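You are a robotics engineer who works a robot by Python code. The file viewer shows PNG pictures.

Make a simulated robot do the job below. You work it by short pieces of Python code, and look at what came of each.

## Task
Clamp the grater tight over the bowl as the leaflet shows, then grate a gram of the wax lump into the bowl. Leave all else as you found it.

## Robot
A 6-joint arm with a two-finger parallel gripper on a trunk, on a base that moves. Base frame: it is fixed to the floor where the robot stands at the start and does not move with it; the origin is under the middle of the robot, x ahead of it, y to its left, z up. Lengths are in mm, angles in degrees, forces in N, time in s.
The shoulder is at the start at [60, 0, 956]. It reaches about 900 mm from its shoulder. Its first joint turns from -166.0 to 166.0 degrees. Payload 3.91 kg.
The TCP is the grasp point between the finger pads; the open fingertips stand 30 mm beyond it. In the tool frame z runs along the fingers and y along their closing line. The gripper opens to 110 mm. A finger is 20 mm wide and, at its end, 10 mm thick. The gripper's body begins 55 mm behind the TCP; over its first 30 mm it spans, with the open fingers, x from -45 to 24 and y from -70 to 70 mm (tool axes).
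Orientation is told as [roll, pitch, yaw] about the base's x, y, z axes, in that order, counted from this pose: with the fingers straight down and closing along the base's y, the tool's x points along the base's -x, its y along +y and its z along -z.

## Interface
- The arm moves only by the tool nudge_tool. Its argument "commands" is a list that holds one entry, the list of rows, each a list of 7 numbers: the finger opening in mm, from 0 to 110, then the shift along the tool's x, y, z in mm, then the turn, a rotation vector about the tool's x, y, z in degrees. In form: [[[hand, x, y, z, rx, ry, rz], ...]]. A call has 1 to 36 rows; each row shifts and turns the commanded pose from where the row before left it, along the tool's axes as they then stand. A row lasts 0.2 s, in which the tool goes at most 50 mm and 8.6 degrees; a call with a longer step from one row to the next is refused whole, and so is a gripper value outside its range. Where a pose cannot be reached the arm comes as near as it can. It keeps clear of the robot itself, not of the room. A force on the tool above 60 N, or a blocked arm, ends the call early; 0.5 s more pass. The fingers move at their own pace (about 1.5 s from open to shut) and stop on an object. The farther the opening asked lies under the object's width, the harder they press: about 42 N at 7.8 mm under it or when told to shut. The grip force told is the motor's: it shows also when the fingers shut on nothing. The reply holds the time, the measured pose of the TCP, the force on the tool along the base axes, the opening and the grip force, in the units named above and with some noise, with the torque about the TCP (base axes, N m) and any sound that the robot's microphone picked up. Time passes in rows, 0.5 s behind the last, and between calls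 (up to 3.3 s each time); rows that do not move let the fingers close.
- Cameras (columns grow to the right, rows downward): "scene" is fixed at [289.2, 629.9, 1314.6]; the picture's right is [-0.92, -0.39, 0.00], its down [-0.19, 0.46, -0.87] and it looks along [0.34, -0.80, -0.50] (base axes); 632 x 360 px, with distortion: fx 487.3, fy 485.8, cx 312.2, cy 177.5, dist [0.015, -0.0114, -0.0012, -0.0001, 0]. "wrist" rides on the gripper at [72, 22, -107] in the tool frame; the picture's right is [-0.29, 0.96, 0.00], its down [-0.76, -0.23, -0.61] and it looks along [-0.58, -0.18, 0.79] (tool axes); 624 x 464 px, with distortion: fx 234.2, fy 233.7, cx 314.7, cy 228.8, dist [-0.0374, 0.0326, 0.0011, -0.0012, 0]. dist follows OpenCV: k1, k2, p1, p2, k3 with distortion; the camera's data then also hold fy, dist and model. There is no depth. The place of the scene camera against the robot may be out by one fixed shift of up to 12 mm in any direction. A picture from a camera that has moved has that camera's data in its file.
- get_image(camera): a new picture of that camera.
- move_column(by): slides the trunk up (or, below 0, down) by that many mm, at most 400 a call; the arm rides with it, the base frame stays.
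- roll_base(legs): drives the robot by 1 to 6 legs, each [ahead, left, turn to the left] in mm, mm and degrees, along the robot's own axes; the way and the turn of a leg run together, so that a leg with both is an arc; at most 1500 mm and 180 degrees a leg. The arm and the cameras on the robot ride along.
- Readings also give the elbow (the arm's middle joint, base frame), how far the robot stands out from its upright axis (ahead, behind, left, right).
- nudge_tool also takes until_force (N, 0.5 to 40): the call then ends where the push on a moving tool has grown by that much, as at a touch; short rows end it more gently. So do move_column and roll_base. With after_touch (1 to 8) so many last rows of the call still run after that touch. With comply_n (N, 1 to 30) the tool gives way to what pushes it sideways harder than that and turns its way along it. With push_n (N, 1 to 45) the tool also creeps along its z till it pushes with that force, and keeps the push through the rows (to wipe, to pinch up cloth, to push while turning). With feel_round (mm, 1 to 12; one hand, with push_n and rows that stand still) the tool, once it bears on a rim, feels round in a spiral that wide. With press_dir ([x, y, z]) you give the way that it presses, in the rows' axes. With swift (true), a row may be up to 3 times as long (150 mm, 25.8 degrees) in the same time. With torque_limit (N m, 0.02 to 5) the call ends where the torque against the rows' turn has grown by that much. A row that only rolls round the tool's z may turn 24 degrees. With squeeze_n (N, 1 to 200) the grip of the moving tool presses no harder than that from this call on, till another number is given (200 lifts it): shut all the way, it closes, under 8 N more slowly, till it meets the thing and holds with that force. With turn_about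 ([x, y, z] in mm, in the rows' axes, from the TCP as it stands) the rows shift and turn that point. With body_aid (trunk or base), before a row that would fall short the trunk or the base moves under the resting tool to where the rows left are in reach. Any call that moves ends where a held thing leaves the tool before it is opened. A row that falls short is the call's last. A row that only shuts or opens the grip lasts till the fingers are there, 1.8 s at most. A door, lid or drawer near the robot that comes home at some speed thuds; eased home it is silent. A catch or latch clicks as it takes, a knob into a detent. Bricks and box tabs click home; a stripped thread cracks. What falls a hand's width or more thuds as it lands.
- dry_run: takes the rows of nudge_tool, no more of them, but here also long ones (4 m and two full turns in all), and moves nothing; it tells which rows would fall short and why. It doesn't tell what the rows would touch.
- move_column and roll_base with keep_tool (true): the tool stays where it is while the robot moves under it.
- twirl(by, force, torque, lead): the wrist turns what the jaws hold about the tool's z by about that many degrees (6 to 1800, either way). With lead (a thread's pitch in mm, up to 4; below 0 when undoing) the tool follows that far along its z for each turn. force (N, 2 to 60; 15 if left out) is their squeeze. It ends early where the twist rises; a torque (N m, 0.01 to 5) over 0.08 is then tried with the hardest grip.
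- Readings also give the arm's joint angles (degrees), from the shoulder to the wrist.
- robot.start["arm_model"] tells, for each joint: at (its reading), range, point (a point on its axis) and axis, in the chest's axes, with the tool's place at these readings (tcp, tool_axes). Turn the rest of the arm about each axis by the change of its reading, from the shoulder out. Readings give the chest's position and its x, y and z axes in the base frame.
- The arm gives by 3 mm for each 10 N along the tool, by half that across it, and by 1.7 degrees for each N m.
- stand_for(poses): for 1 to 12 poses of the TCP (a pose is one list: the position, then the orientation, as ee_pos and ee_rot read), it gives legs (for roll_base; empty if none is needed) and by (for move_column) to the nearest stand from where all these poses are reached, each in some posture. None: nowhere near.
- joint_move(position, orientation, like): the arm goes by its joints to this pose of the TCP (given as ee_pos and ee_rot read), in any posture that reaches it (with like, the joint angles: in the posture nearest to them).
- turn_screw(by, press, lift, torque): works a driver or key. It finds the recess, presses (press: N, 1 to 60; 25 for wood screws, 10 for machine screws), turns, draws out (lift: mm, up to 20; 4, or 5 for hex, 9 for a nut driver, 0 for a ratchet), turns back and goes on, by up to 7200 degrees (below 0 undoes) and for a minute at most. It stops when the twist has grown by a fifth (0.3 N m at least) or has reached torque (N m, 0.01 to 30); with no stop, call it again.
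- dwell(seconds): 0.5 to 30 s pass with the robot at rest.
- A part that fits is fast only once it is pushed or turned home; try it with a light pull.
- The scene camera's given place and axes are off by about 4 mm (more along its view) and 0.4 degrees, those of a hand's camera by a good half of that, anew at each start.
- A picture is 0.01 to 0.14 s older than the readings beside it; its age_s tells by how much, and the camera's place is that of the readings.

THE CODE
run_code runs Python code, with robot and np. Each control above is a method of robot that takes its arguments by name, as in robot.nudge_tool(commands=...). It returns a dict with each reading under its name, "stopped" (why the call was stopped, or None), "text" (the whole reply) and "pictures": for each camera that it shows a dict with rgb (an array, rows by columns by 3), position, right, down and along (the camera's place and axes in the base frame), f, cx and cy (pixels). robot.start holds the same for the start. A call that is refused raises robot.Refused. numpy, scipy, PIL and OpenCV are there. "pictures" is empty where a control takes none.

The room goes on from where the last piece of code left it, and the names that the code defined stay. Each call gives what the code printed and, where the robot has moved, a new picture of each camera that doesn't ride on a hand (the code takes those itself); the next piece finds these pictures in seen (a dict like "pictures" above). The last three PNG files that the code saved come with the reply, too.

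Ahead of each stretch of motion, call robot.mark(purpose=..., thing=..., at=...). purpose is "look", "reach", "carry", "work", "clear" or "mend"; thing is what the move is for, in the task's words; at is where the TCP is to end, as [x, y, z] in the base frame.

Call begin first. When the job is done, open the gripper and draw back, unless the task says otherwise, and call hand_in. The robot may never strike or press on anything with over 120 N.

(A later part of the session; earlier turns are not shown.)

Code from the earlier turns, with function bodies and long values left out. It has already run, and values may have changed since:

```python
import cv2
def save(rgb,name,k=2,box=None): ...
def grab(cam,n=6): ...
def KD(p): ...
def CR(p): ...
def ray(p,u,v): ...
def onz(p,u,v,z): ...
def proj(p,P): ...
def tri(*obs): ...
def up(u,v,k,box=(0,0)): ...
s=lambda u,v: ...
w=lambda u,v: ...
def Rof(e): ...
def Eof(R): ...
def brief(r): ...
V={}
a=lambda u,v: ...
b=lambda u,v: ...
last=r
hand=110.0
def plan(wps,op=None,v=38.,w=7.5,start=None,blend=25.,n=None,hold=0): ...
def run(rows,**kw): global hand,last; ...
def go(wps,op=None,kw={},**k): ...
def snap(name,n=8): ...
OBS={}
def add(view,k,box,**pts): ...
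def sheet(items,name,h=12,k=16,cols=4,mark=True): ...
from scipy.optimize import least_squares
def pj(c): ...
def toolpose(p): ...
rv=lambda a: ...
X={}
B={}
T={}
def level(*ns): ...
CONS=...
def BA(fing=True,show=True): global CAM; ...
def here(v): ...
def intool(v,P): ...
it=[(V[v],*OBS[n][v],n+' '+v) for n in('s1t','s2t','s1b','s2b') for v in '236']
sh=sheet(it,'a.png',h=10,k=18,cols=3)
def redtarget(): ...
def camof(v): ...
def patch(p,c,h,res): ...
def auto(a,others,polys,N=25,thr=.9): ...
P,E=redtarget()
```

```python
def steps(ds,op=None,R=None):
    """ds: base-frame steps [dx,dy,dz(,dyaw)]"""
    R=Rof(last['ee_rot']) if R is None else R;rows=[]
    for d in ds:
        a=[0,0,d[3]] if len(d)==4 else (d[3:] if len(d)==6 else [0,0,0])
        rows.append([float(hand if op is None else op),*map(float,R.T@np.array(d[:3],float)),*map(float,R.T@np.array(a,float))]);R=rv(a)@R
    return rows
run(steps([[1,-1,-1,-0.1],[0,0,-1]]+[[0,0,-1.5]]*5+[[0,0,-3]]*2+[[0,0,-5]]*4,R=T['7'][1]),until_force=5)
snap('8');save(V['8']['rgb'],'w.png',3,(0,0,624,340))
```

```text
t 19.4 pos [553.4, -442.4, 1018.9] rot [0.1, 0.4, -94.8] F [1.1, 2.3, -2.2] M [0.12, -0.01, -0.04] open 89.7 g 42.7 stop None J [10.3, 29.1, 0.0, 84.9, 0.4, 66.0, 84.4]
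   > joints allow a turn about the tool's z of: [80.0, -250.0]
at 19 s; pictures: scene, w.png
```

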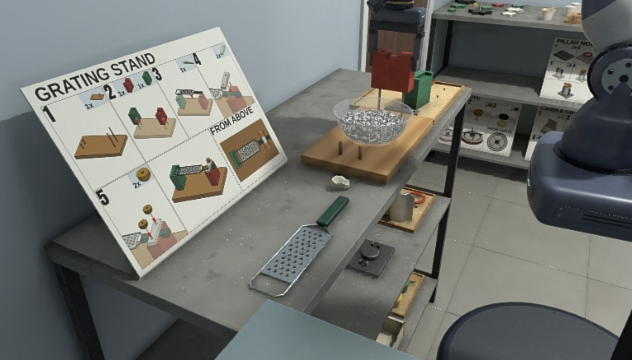

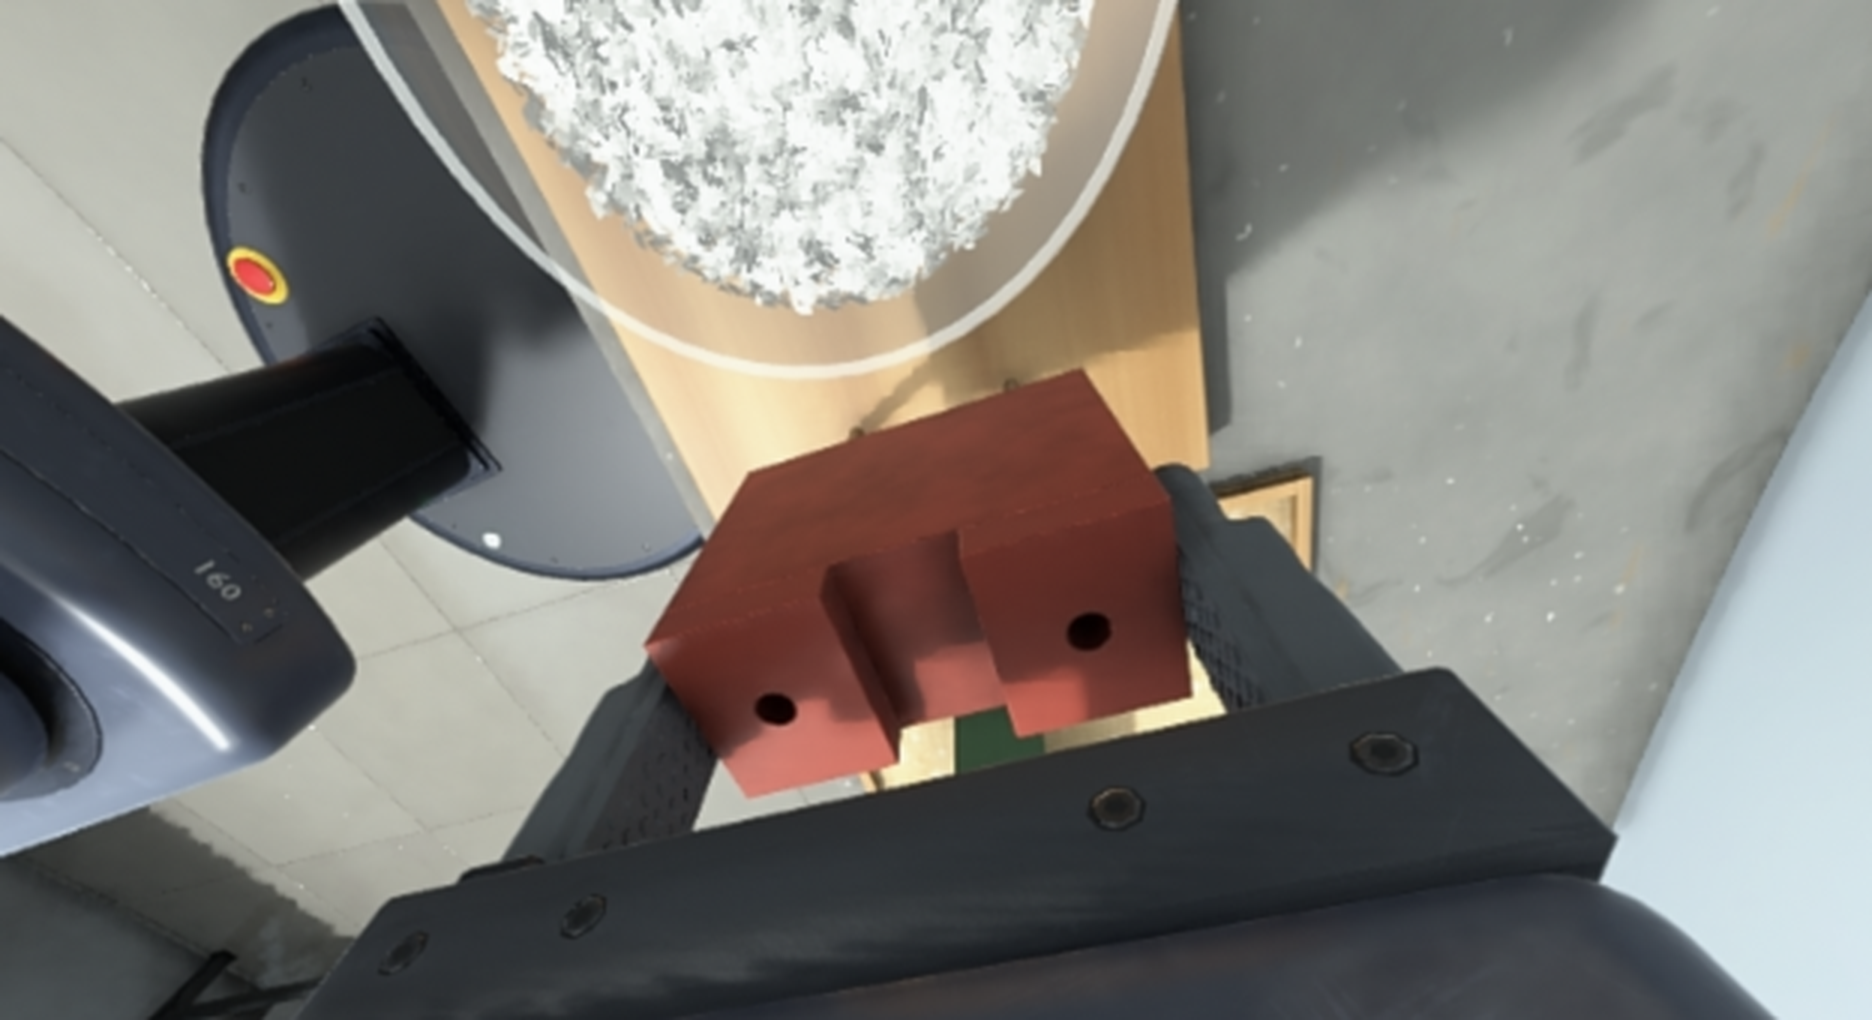

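```python
run(steps([[0.1,0.3,-5,0,-0.15,0]]+[[0,0,-5]]*14+[[0,0,-1.5]]*8,R=Rof([0.07,0.2,-94.75])),until_force=10)
snap('9');save(V['9']['rgb'],'w.png',3,(0,0,624,340));save(grab('scene')['rgb'],'s.png',8,(290,50,470,200))
```

```text
t 24.1 pos [555.1, -442.7, 943.1] rot [0.2, -0.1, -94.7] F [1.1, 0.2, 0.0] M [0.02, 0.04, 0.03] open 89.7 g 41.6 stop stopped in row 21: the force on the tool changed by as much as was asked; the commanded pose now lies on the row's line, as far along as the tool got J [10.0, 35.9, 0.0, 89.6, -0.1, 54.2, 85.0]
   > joints allow a turn about the tool's z of: [80.0, -250.0]
   > stopped in row 21: the force on the tool changed by as much as was asked; the commanded pose now lies on the row's line, as far along as the tool got
at 24 s; pictures: scene, w.png, s.png
```

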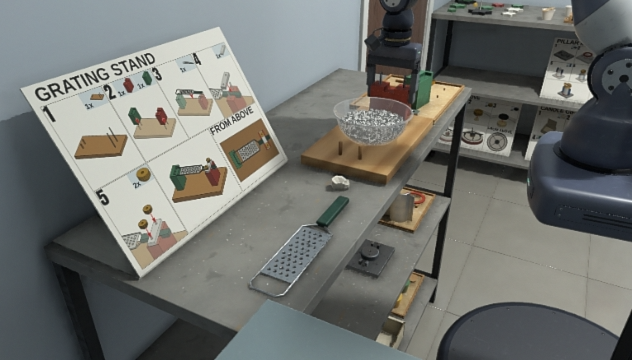

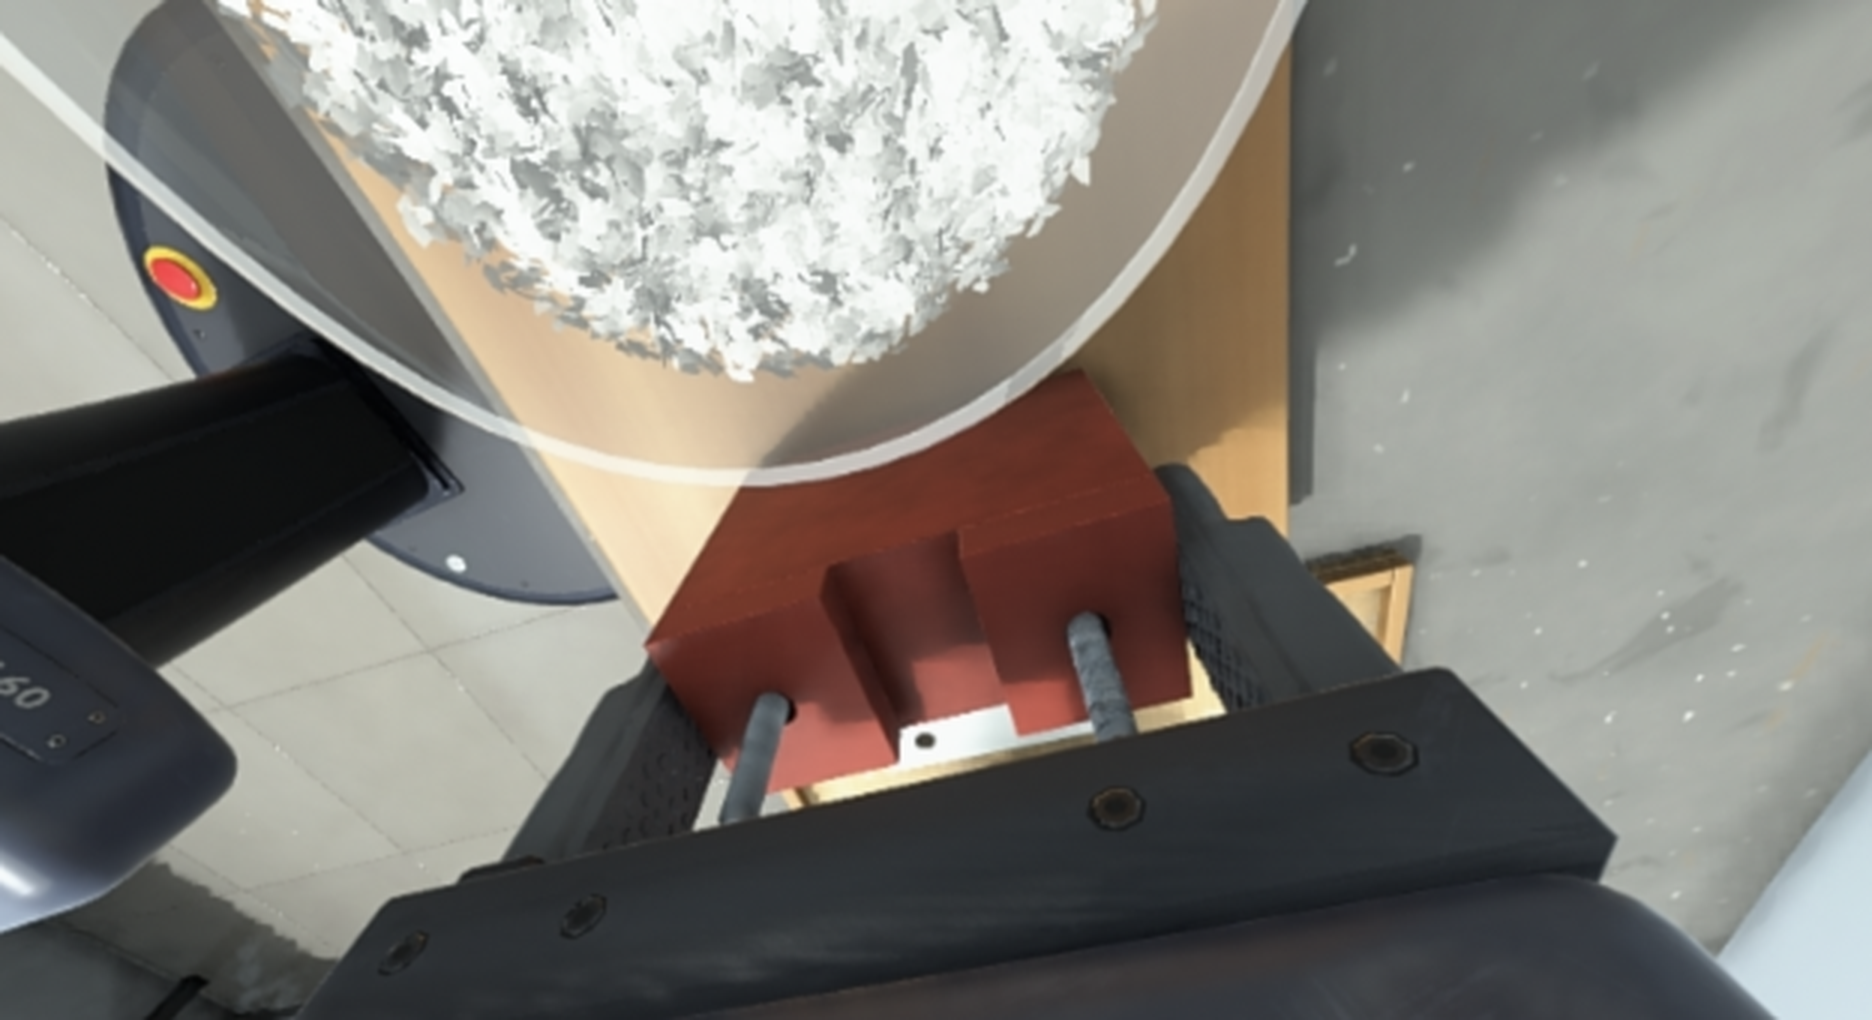

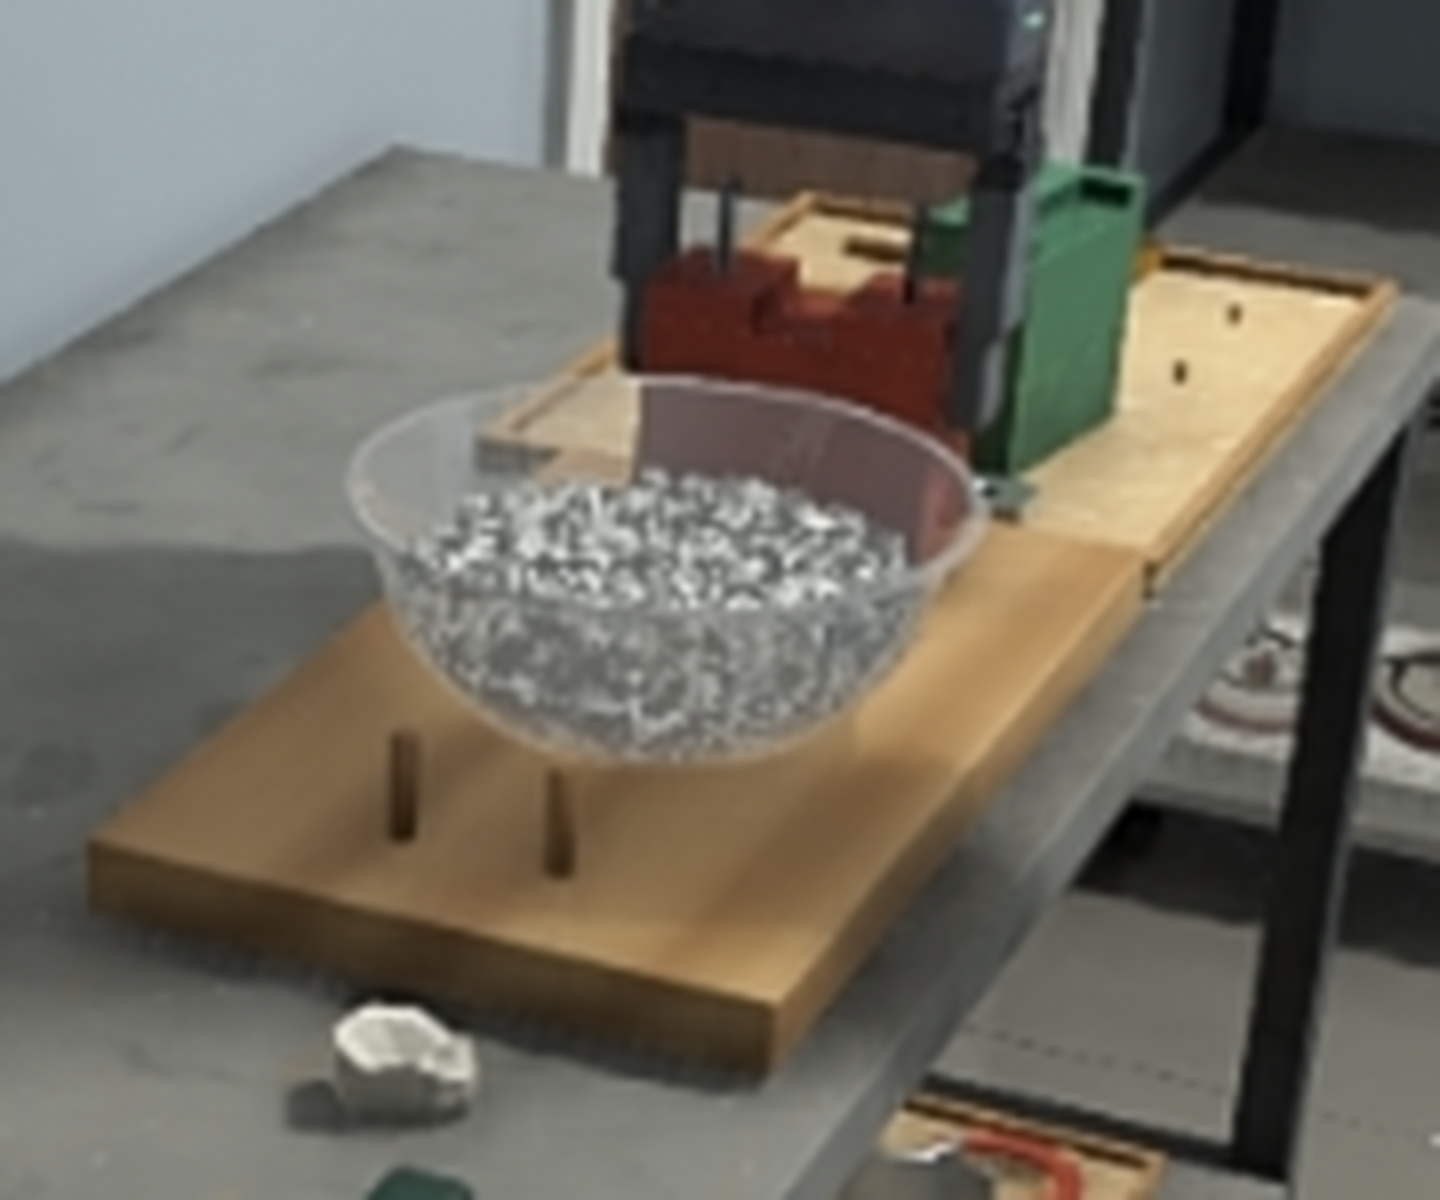

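```python
G=np.mean([X[n] for n in('g1','g2','g3','g4')],0);d=X['g1']+X['g2']-X['g3']-X['g4'];gy=-np.degrees(np.arctan2(d[0],d[1]));print(G,gy)
rows=plan([([554,-443,1028],None),([G[0],G[1],1005],[0,0,gy-180]),([G[0],G[1],980],None)],op=104,blend=18)
d=robot.dry_run(commands=[rows])['text'];print(d,len(rows))
if 'every row' in d:
    robot.mark(purpose='clear',thing='red post of the grating stand',at=[554,-443,1025])
    run([[104,0,0,0,0,0,0]])
    robot.mark(purpose='reach',thing='green post of the grating stand',at=[float(G[0]),float(G[1]),924])
    run(rows);snap('10');save(V['10']['rgb'],'w.png',3,(0,0,624,340))
```

```text
[ 522.74 -606.85  927.32] -14.254180050804665
every row is in reach 19
t 24.6 pos [555.1, -443.2, 942.1] rot [0.1, -0.1, -94.7] F [-0.3, -0.1, -0.5] M [-0.03, 0.01, 0.03] open 103.8 g 0.0 stop None J [9.9, 36.1, 0.0, 89.4, -0.1, 54.3, 85.1]
   > mean force: [0.29, -0.28, -0.09]
   > joints allow a turn about the tool's z of: [80.0, -250.0]
t 28.8 pos [522.4, -608.1, 977.2] rot [-0.3, 0.1, 165.9] F [-0.5, -0.1, -0.1] M [-0.03, 0.0, 0.0] open 103.8 g 0.1 stop None J [31.0, 36.1, 0.0, 81.8, 0.4, 62.1, 163.1]
   > joints allow a turn about the tool's z of: [10.0, -330.0]
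at 29 s; pictures: scene, w.png
```

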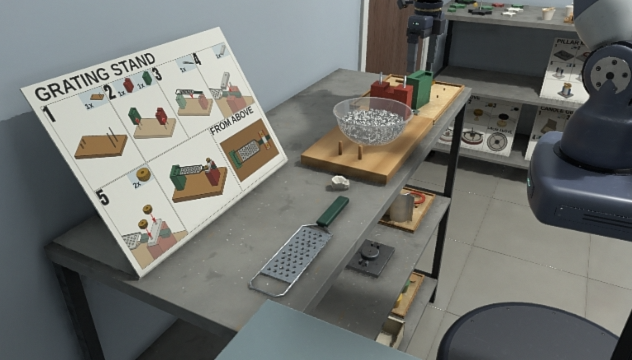

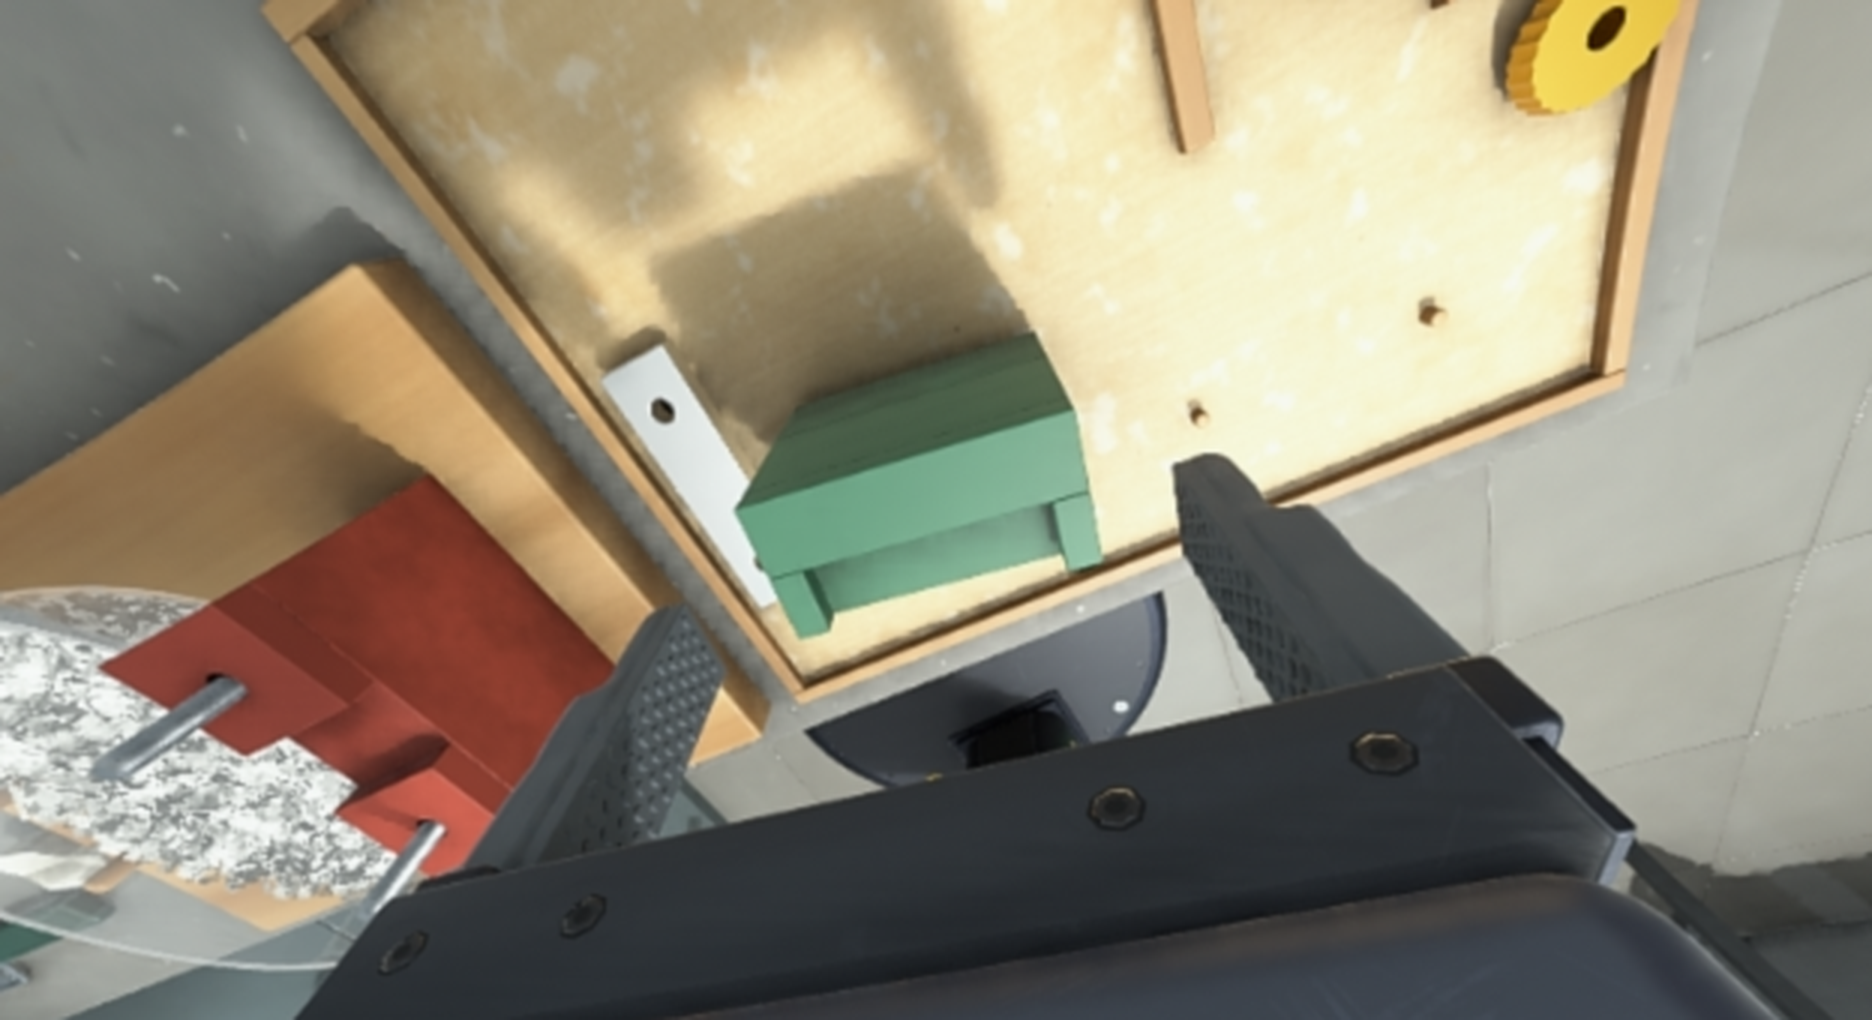

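```python
add('10',3,(0,0),g2=(737,511),g3=(1075,408),g4=(1102,563),g1=(800,638),bh2=(663,410),n1=(1606.5,28),bc3=(357,264),bc2=(763,737),s2t=(110,768),gb2=(797,408),gb3=(1034,332),tc1=(805,703),tc2=(1624,388))
add('3',3,(0,0),gb2=(769,463),tc1=(819,183),tc2=(160,363),tc3=(950,657));add('4',3,(0,0),tc2=(149,64));add('10',3,(0,0),tc3=(262,10));add('6',3,(0,0),tc3=(1263,362))
BA()
G=np.mean([X[n] for n in('g1','g2','g3','g4')],0);d=X['g1']+X['g2']-X['g3']-X['g4'];gy=-np.degrees(np.arctan2(d[0],d[1]));print(G,gy,X['gb2'],X['g2'],X['tc1'],X['tc2'],X['tc3'])
def onvert(p,u,v,xy):
    o,d=ray(p,u,v);t=(np.array(xy[:2])-o[:2])@d[:2]/(d[:2]@d[:2]);return o+t*d
print(onvert(B['10'],*up(1034,332,3),X['g3']),X['g3'],onvert(B['3'],*up(752,388,3),X['g1']),onvert(B['3'],*up(586,401,3),X['g4']))
print('red top at stud',onvert(B['10'],*up(227,687,3),X['s2t']),X['s2b'],X['s2t'])
go([([G[0],G[1],924],[0,0,gy-180])],start=here('10'),v=22,op=98)
run([[66,0,0,0,0,0,0]]*2)
snap('11');save(V['11']['rgb'],'w.png',3,(0,0,624,340))
```

```text
cam [-3.46  2.21  4.26 -0.14 -0.08 -0.08  9.87 29.25  0.57] sd [0.36 0.23 1.18 0.04 0.06 0.09 0.17 0.99 0.29] rms 0.23
big [('g1', '1', [-0.9, 0.3]), ('bh2', '1', [0.7, 0.6]), ('bh2', '10', [0.8, 0.4])]
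0 [-0.81 -1.14  0.16  0.07  0.03 -0.11]
1 [-0.86  0.17 -0.18  0.13 -0.01 -0.07]
10 [-0.48 -0.08  0.58  0.01 -0.02 -0.02]
2 [-0.31  0.28  0.53  0.08  0.02  0.01]
3 [ 0.27 -0.76 -0.46 -0.01  0.06  0.07]
4 [-0.15  0.72 -0.1   0.01 -0.02 -0.03]
5 [ 0.32 -0.03 -0.25 -0.01 -0.09  0.03]
6 [ 0.61  0.39 -0.09  0.01  0.02  0.01]
7 [ 0.05 -0.39 -0.14 -0.02  0.03 -0.04]
[ 522.92 -606.79  927.27] -14.26971157765897 [ 550.27 -573.11  844.8 ] [ 550.57 -573.17  927.26] [ 454.82 -502.56  850.84] [ 426.68 -796.91  853.73] [ 682.53 -524.58  852.09]
[ 531.24 -649.31  844.52] [ 531.25 -649.88  927.24] [ 514.94 -563.66  848.26] [ 495.58 -640.29  844.93]
red top at stud [ 582.83 -445.39  945.31] [ 582.57 -445.36  862.28] [ 582.49 -445.39  972.99]
t 30.2 pos [522.3, -606.4, 926.0] rot [0.1, 0.1, 165.9] F [0.2, 1.0, -0.4] M [0.04, 0.0, 0.01] open 97.9 g 0.1 stop None J [30.6, 40.9, 0.0, 84.6, 0.0, 54.1, 163.7]
   > joints allow a turn about the tool's z of: [0.0, -330.0]
t 31.1 pos [522.3, -606.1, 925.5] rot [0.2, 0.2, 165.4] F [0.1, 0.7, 0.6] M [-0.01, -0.01, -0.02] open 79.7 g 42.4 stop None J [30.6, 41.0, 0.0, 84.7, 0.0, 54.1, 164.2]
   > mean force: [0.26, -0.21, -0.11]
   > joints allow a turn about the tool's z of: [0.0, -330.0]
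at 31 s; pictures: scene, w.png
```

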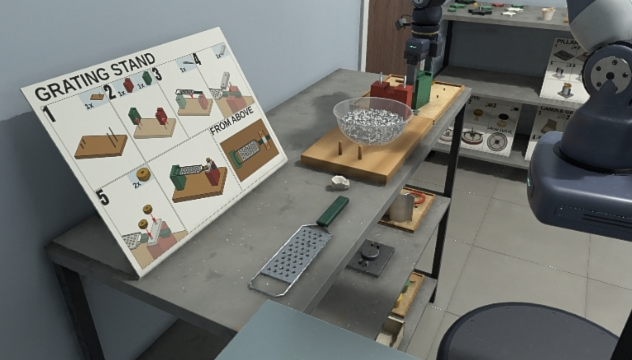

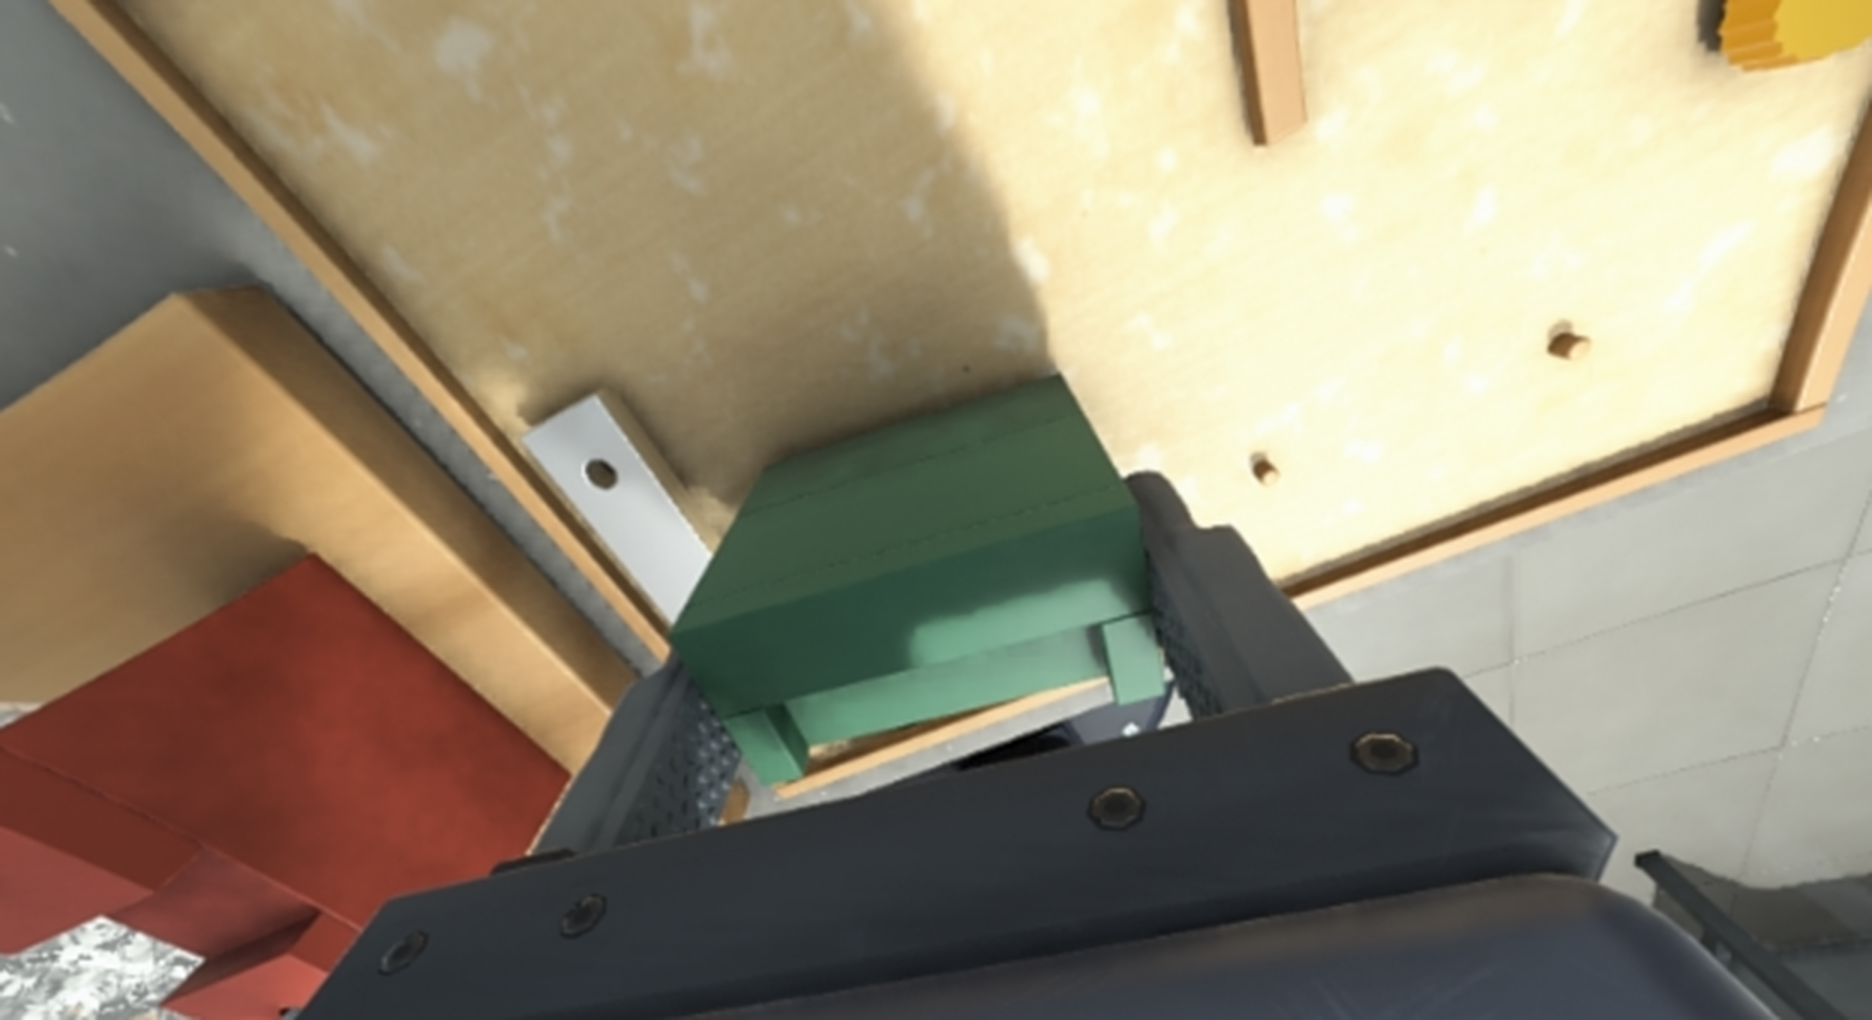

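```python
add('11',3,(0,0),bh2=(600.5,473),bc3=(175,294),tc2=(1820,424))
auto('11',['10'],[([(300,20),(1200,20),(1230,180),(1680,120),(1720,350),(1200,430),(1080,340),(650,380)],844.7)],N=14)
BA(show=False)
GH={}
for n,uv in dict(g2=(670,635),g3=(1138,508),g4=(1164,694),g1=(765,787),a=(721,719),b=(1153,612),c=(763,709),d=(1101,625)).items():
    P=onz(B['11'],*up(*uv,3),X['g1'][2]);GH[n]=P;print(n,P,intool('11',P),X.get(n))
rim=[('3',(1133,380)),('3',(1704,150)),('3',(1440,535)),('3',(1300,85)),('3',(1640,340)),('7',(830,353)),('7',(1140,70)),('7',(480,100)),('9',(720,486)),('9',(1290,30)),('9',(200,245)),('2',(968,600)),('2',(1150,431)),('2',(1110,722))]
f=lambda x:[np.linalg.norm(onz(camof(v),*up(*uv,3),x[2])[:2]-x[:2])-x[3] for v,uv in rim]
s_=least_squares(f,[560,-320,925,80]);BOWL=s_.x;print('bowl',BOWL,s_.fun)
robot.mark(purpose='carry',thing='green post onto the two short pins',at=[573,-212,943])
rows=plan([([524,-604,1020],None),([540,-540,1080],[0,0,200]),([560,-380,1080],[0,0,265.2]),([570,-243,1035],None)],start=here('11'),blend=25)
d=robot.dry_run(commands=[rows])['text'];print(d,len(rows))
if 'every row' in d and BOWL[2]<935:
    run(rows);snap('12');save(V['12']['rgb'],'w.png',3,(0,0,624,400))
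```

```text
matches 1
cam [-3.61  2.2   4.5  -0.13 -0.08 -0.08  9.85 29.24  0.47] sd [0.33 0.22 1.15 0.04 0.06 0.09 0.17 0.99 0.27] rms 0.23
big [('g1', '1', [-0.9, 0.3]), ('bh2', '1', [0.7, 0.6])]
g2 [ 550.34 -572.88  927.29] [ 19.16 -39.35  -2.79] [ 550.65 -573.15  927.33]
g3 [ 530.18 -649.36  927.29] [18.95 39.74 -2.61] [ 531.35 -649.81  927.31]
g4 [ 494.3  -639.87  927.29] [-18.16  39.61  -2.73] [ 495.23 -640.34  927.43]
g1 [ 513.78 -562.89  927.29] [-18.74 -39.79  -2.92] [ 514.88 -563.75  927.29]
a [ 531.8  -567.55  927.29] [ -0.12 -39.83  -2.86] None
b [ 511.72 -644.53  927.29] [-0.13 39.73 -2.67] None
c [ 529.56 -575.78  927.29] [ -0.22 -31.3   -2.84] None
d [ 513.89 -636.07  927.29] [-0.16 30.99 -2.69] None
bowl [ 562.66 -327.77  921.81   86.14] [-0.57  0.49 -1.59  0.04 -0.74  0.11  1.8   1.51 -1.19 -0.19 -0.06 -0.36 -0.35  1.08]
every row is in reach 22
t 36.6 pos [568.2, -242.0, 1035.7] rot [-0.2, 0.4, -94.6] F [-0.5, 0.2, -1.8] M [0.02, -0.01, 0.02] open 79.7 g 42.3 stop None J [-15.0, 31.4, 0.0, 78.0, 0.4, 70.7, 109.7]
   > joints allow a turn about the tool's z of: [60.0, -280.0]
at 37 s; pictures: scene, w.png
```

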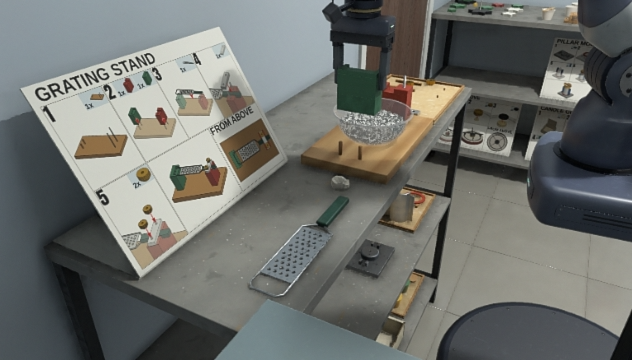

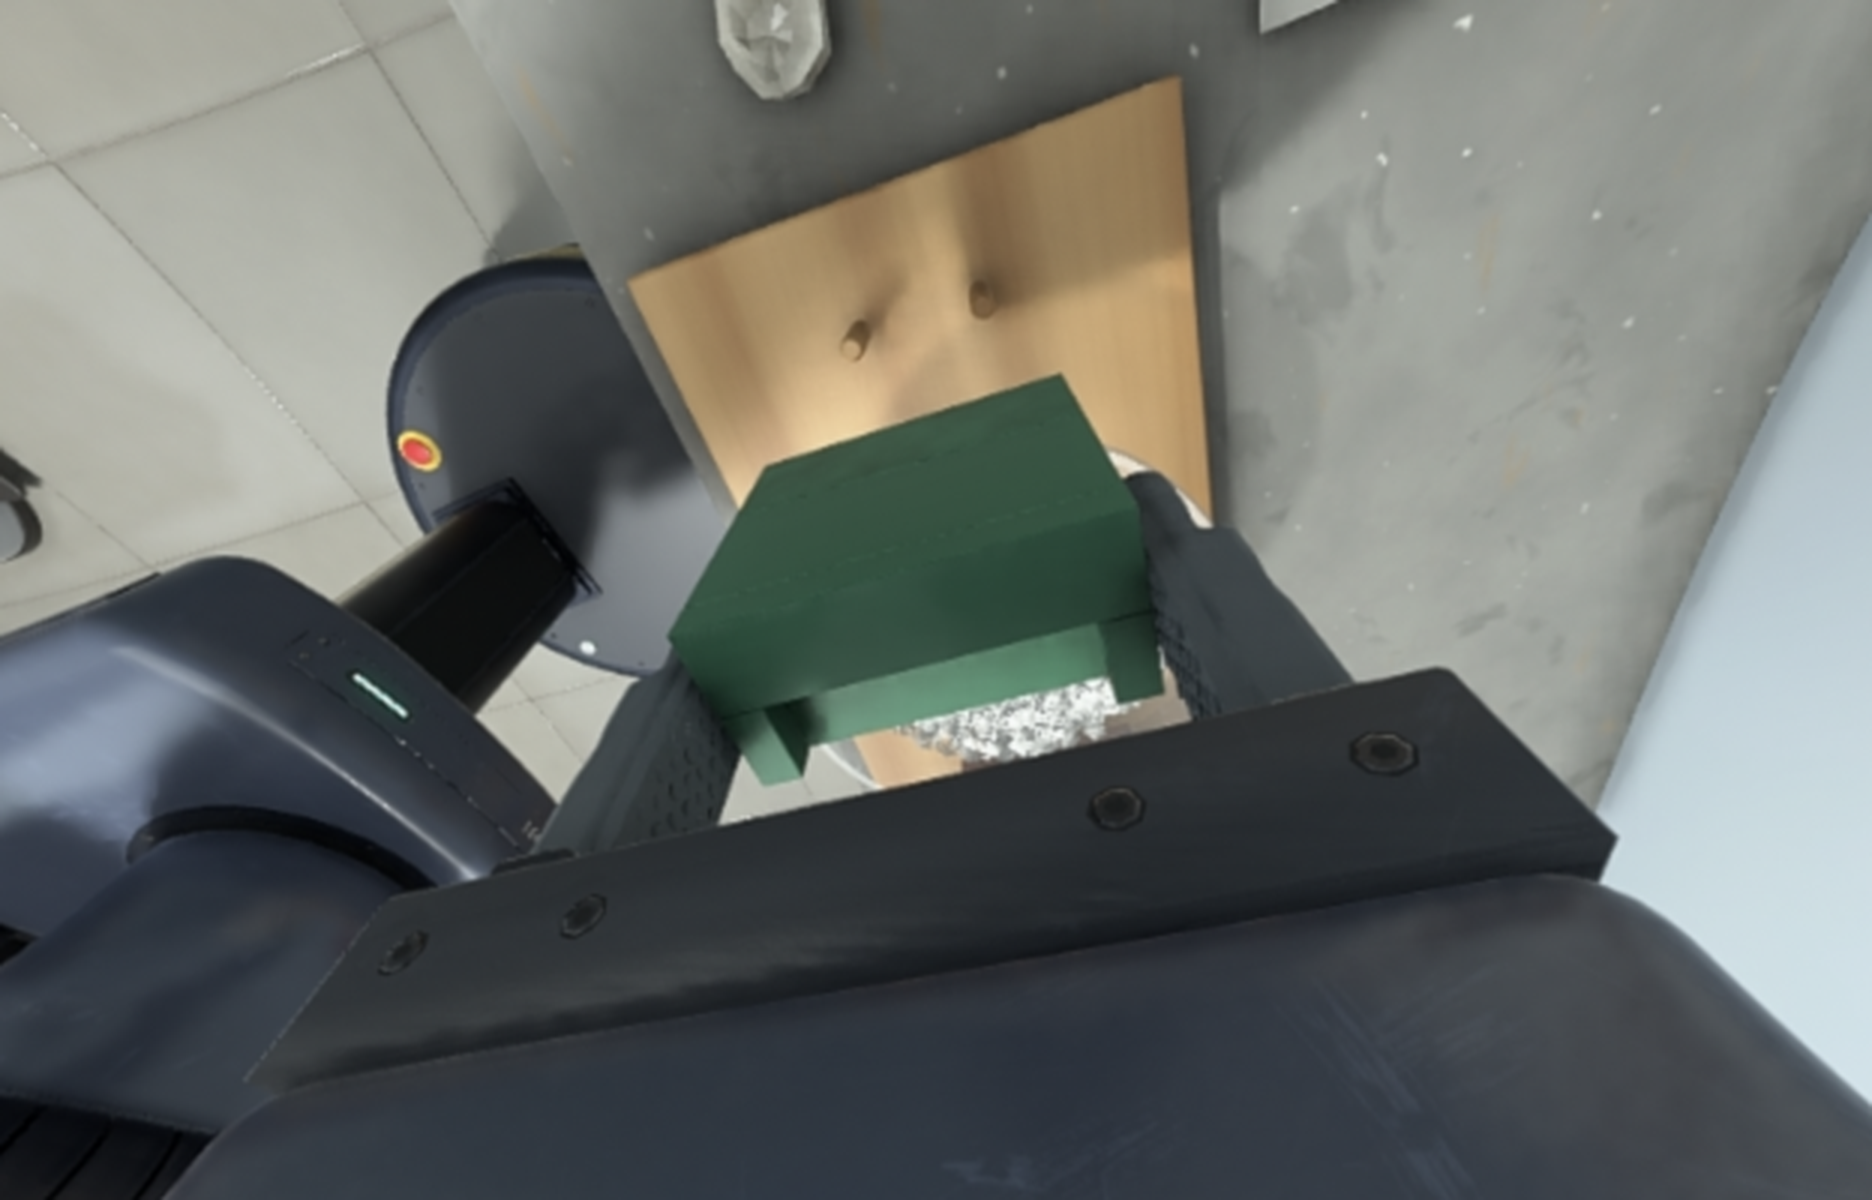

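```python
add('12',3,(0,0),bc1=(627,283),bc4=(1180,76),p1t=(852,348),p2t=(982,306),p1b=(862,331),p2b=(981,292))
add('1',2,(0,0),p1b=(507,465),p1t=(500,480),p2b=(523,496),p2t=(517,513),bc1=(518,396))
add('2',3,(0,0),p1t=(1337,493))
CONS+=[lambda X,XT:(X['p1t']-X['p1b'])[:2]/.1,lambda X,XT:(X['p2t']-X['p2b'])[:2]/.1,level('p1t','p2t'),level('bc2','bc4','p2b')]
auto('12',['6','7','3'],[([(1250,90),(1820,60),(1600,740),(1400,640),(1250,480)],840)],N=25,thr=.9)
BA()
sh=sheet([(V[v],*OBS[n][v],n+' '+v) for n in('p1t','p2t') for v in ('1','12')]+[(V['2'],*OBS['p1t']['2'],'')]+[(V['3'],*proj(B['3'],X['p1t'])[0],'proj')],'a.png',h=12,k=18,cols=3)
for n in('p1t','p2t','s1t','s2t','bc1','bc2','bc3','bc4'):print(n,X[n])
pc=(X['p1t']+X['p2t'])/2;sc=(X['s1t']+X['s2t'])/2;d=pc-sc;print(pc,sc,-np.degrees(np.arctan2(d[0],d[1])),np.linalg.norm(d[:2]));d=X['p2t']-X['p1t'];print(np.degrees(np.arctan2(d[1],d[0])),np.linalg.norm(d))
```

```text
matches 3
cam [-3.56  2.2   4.4  -0.12 -0.08 -0.1   9.86 29.24  0.51] sd [0.33 0.22 1.15 0.04 0.06 0.08 0.16 0.99 0.26] rms 0.24
big [('g1', '1', [-0.9, 0.3]), ('bh2', '1', [0.8, 0.7])]
0 [-0.95 -1.51  0.14  0.08  0.04 -0.11]
1 [-0.6  -0.56 -0.77  0.08  0.05 -0.05]
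10 [-0.35 -0.06  0.77 -0.02  0.   -0.02]
11 [-0.38 -0.04 -0.99  0.04 -0.02 -0.04]
12 [ 0.15  0.12  0.23 -0.03 -0.01  0.02]
2 [-0.35  0.22  0.63  0.08  0.03  0.02]
3 [ 0.3  -0.78 -0.41 -0.01  0.06  0.04]
4 [-0.13  0.81  0.03  0.01 -0.01 -0.03]
5 [ 0.31  0.04 -0.06 -0.01 -0.09  0.03]
6 [ 0.65  0.38 -0.05  0.01  0.02  0.02]
7 [ 0.09 -0.38 -0.12 -0.02  0.03 -0.02]
p1t [ 551.23 -210.75  890.2 ]
p2t [ 595.32 -214.49  890.21]
s1t [ 524.22 -440.77  973.06]
s2t [ 582.47 -445.43  973.02]
bc1 [ 482.3  -167.22  862.19]
bc2 [ 455.61 -483.79  862.3 ]
bc3 [ 642.44 -500.28  862.25]
bc4 [ 669.99 -182.6   862.29]
[ 573.28 -212.62  890.21] [ 553.35 -443.1   973.04] -4.941623050355138 231.34216464210792
-4.853120278158307 44.242050488433335
at 37 s; pictures: a.png
```

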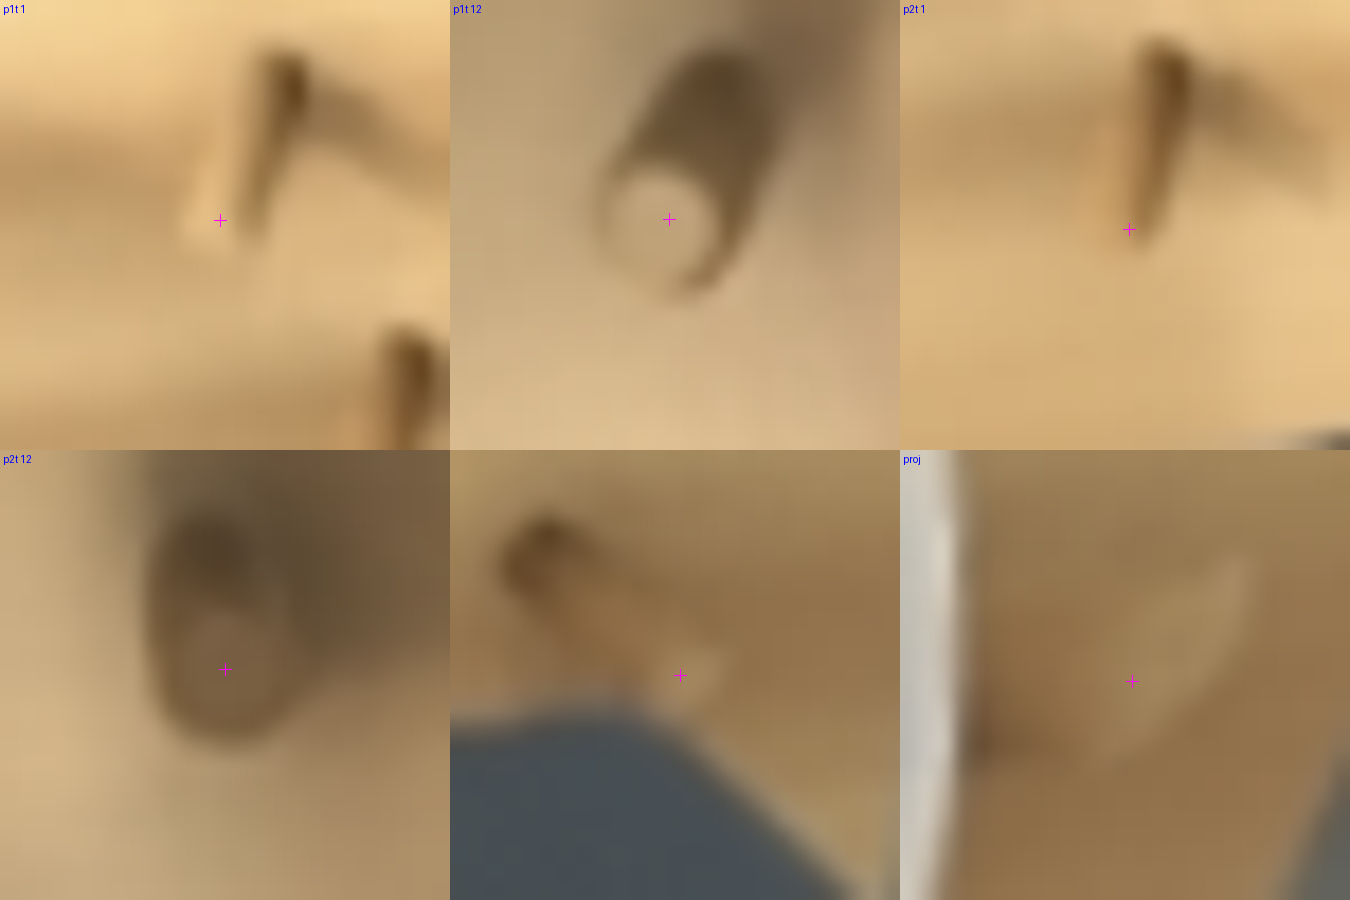

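```python
OBS['p1t']['12']=sh(662,226);OBS['p1t']['2']=sh(690,680);OBS['p1t']['1']=sh(214,235)
BA(show=False)
BY=-4.85
def greentarget():
    g={n:onz(B['11'],*up(*uv,3),X['g1'][2]) for n,uv in dict(g2=(670,635),g3=(1138,508),g4=(1164,694),g1=(765,787)).items()}
    c=np.mean(list(g.values()),0)-[0,0,82.8];e=g['g3']+g['g4']-g['g1']-g['g2']
    R=rv([0,0,BY-np.degrees(np.arctan2(e[1],e[0]))])@T['11'][1]
    P=(X['p1t']+X['p2t'])/2-R@intool('11',c);print(intool('11',c),P,Eof(R));return P,Eof(R)
P,E=greentarget()
go([(P+[0,0,55],E),(P+[0,0,6],E)],start=here('12'),v=24,blend=12)
snap('13');save(V['13']['rgb'],'w.png',3,(0,0,624,340))
```

```text
cam [-3.56  2.19  4.4  -0.12 -0.08 -0.11  9.86 29.24  0.51] sd [0.33 0.22 1.15 0.04 0.06 0.08 0.16 0.99 0.26] rms 0.24
big [('g1', '1', [-0.9, 0.3]), ('bh2', '1', [0.7, 0.7])]
[ 0.06 -0.13 79.96] [ 573.15 -212.84  971.59] [  0.13   0.19 -95.01]
t 38.2 pos [574.4, -213.7, 976.1] rot [0.3, -0.3, -95.1] F [0.4, 0.1, -1.4] M [0.04, 0.0, 0.02] open 79.7 g 42.2 stop None J [-18.3, 37.6, 0.0, 79.8, -0.3, 62.4, 113.8]
   > joints allow a turn about the tool's z of: [50.0, -280.0]
at 38 s; pictures: scene, w.png
```

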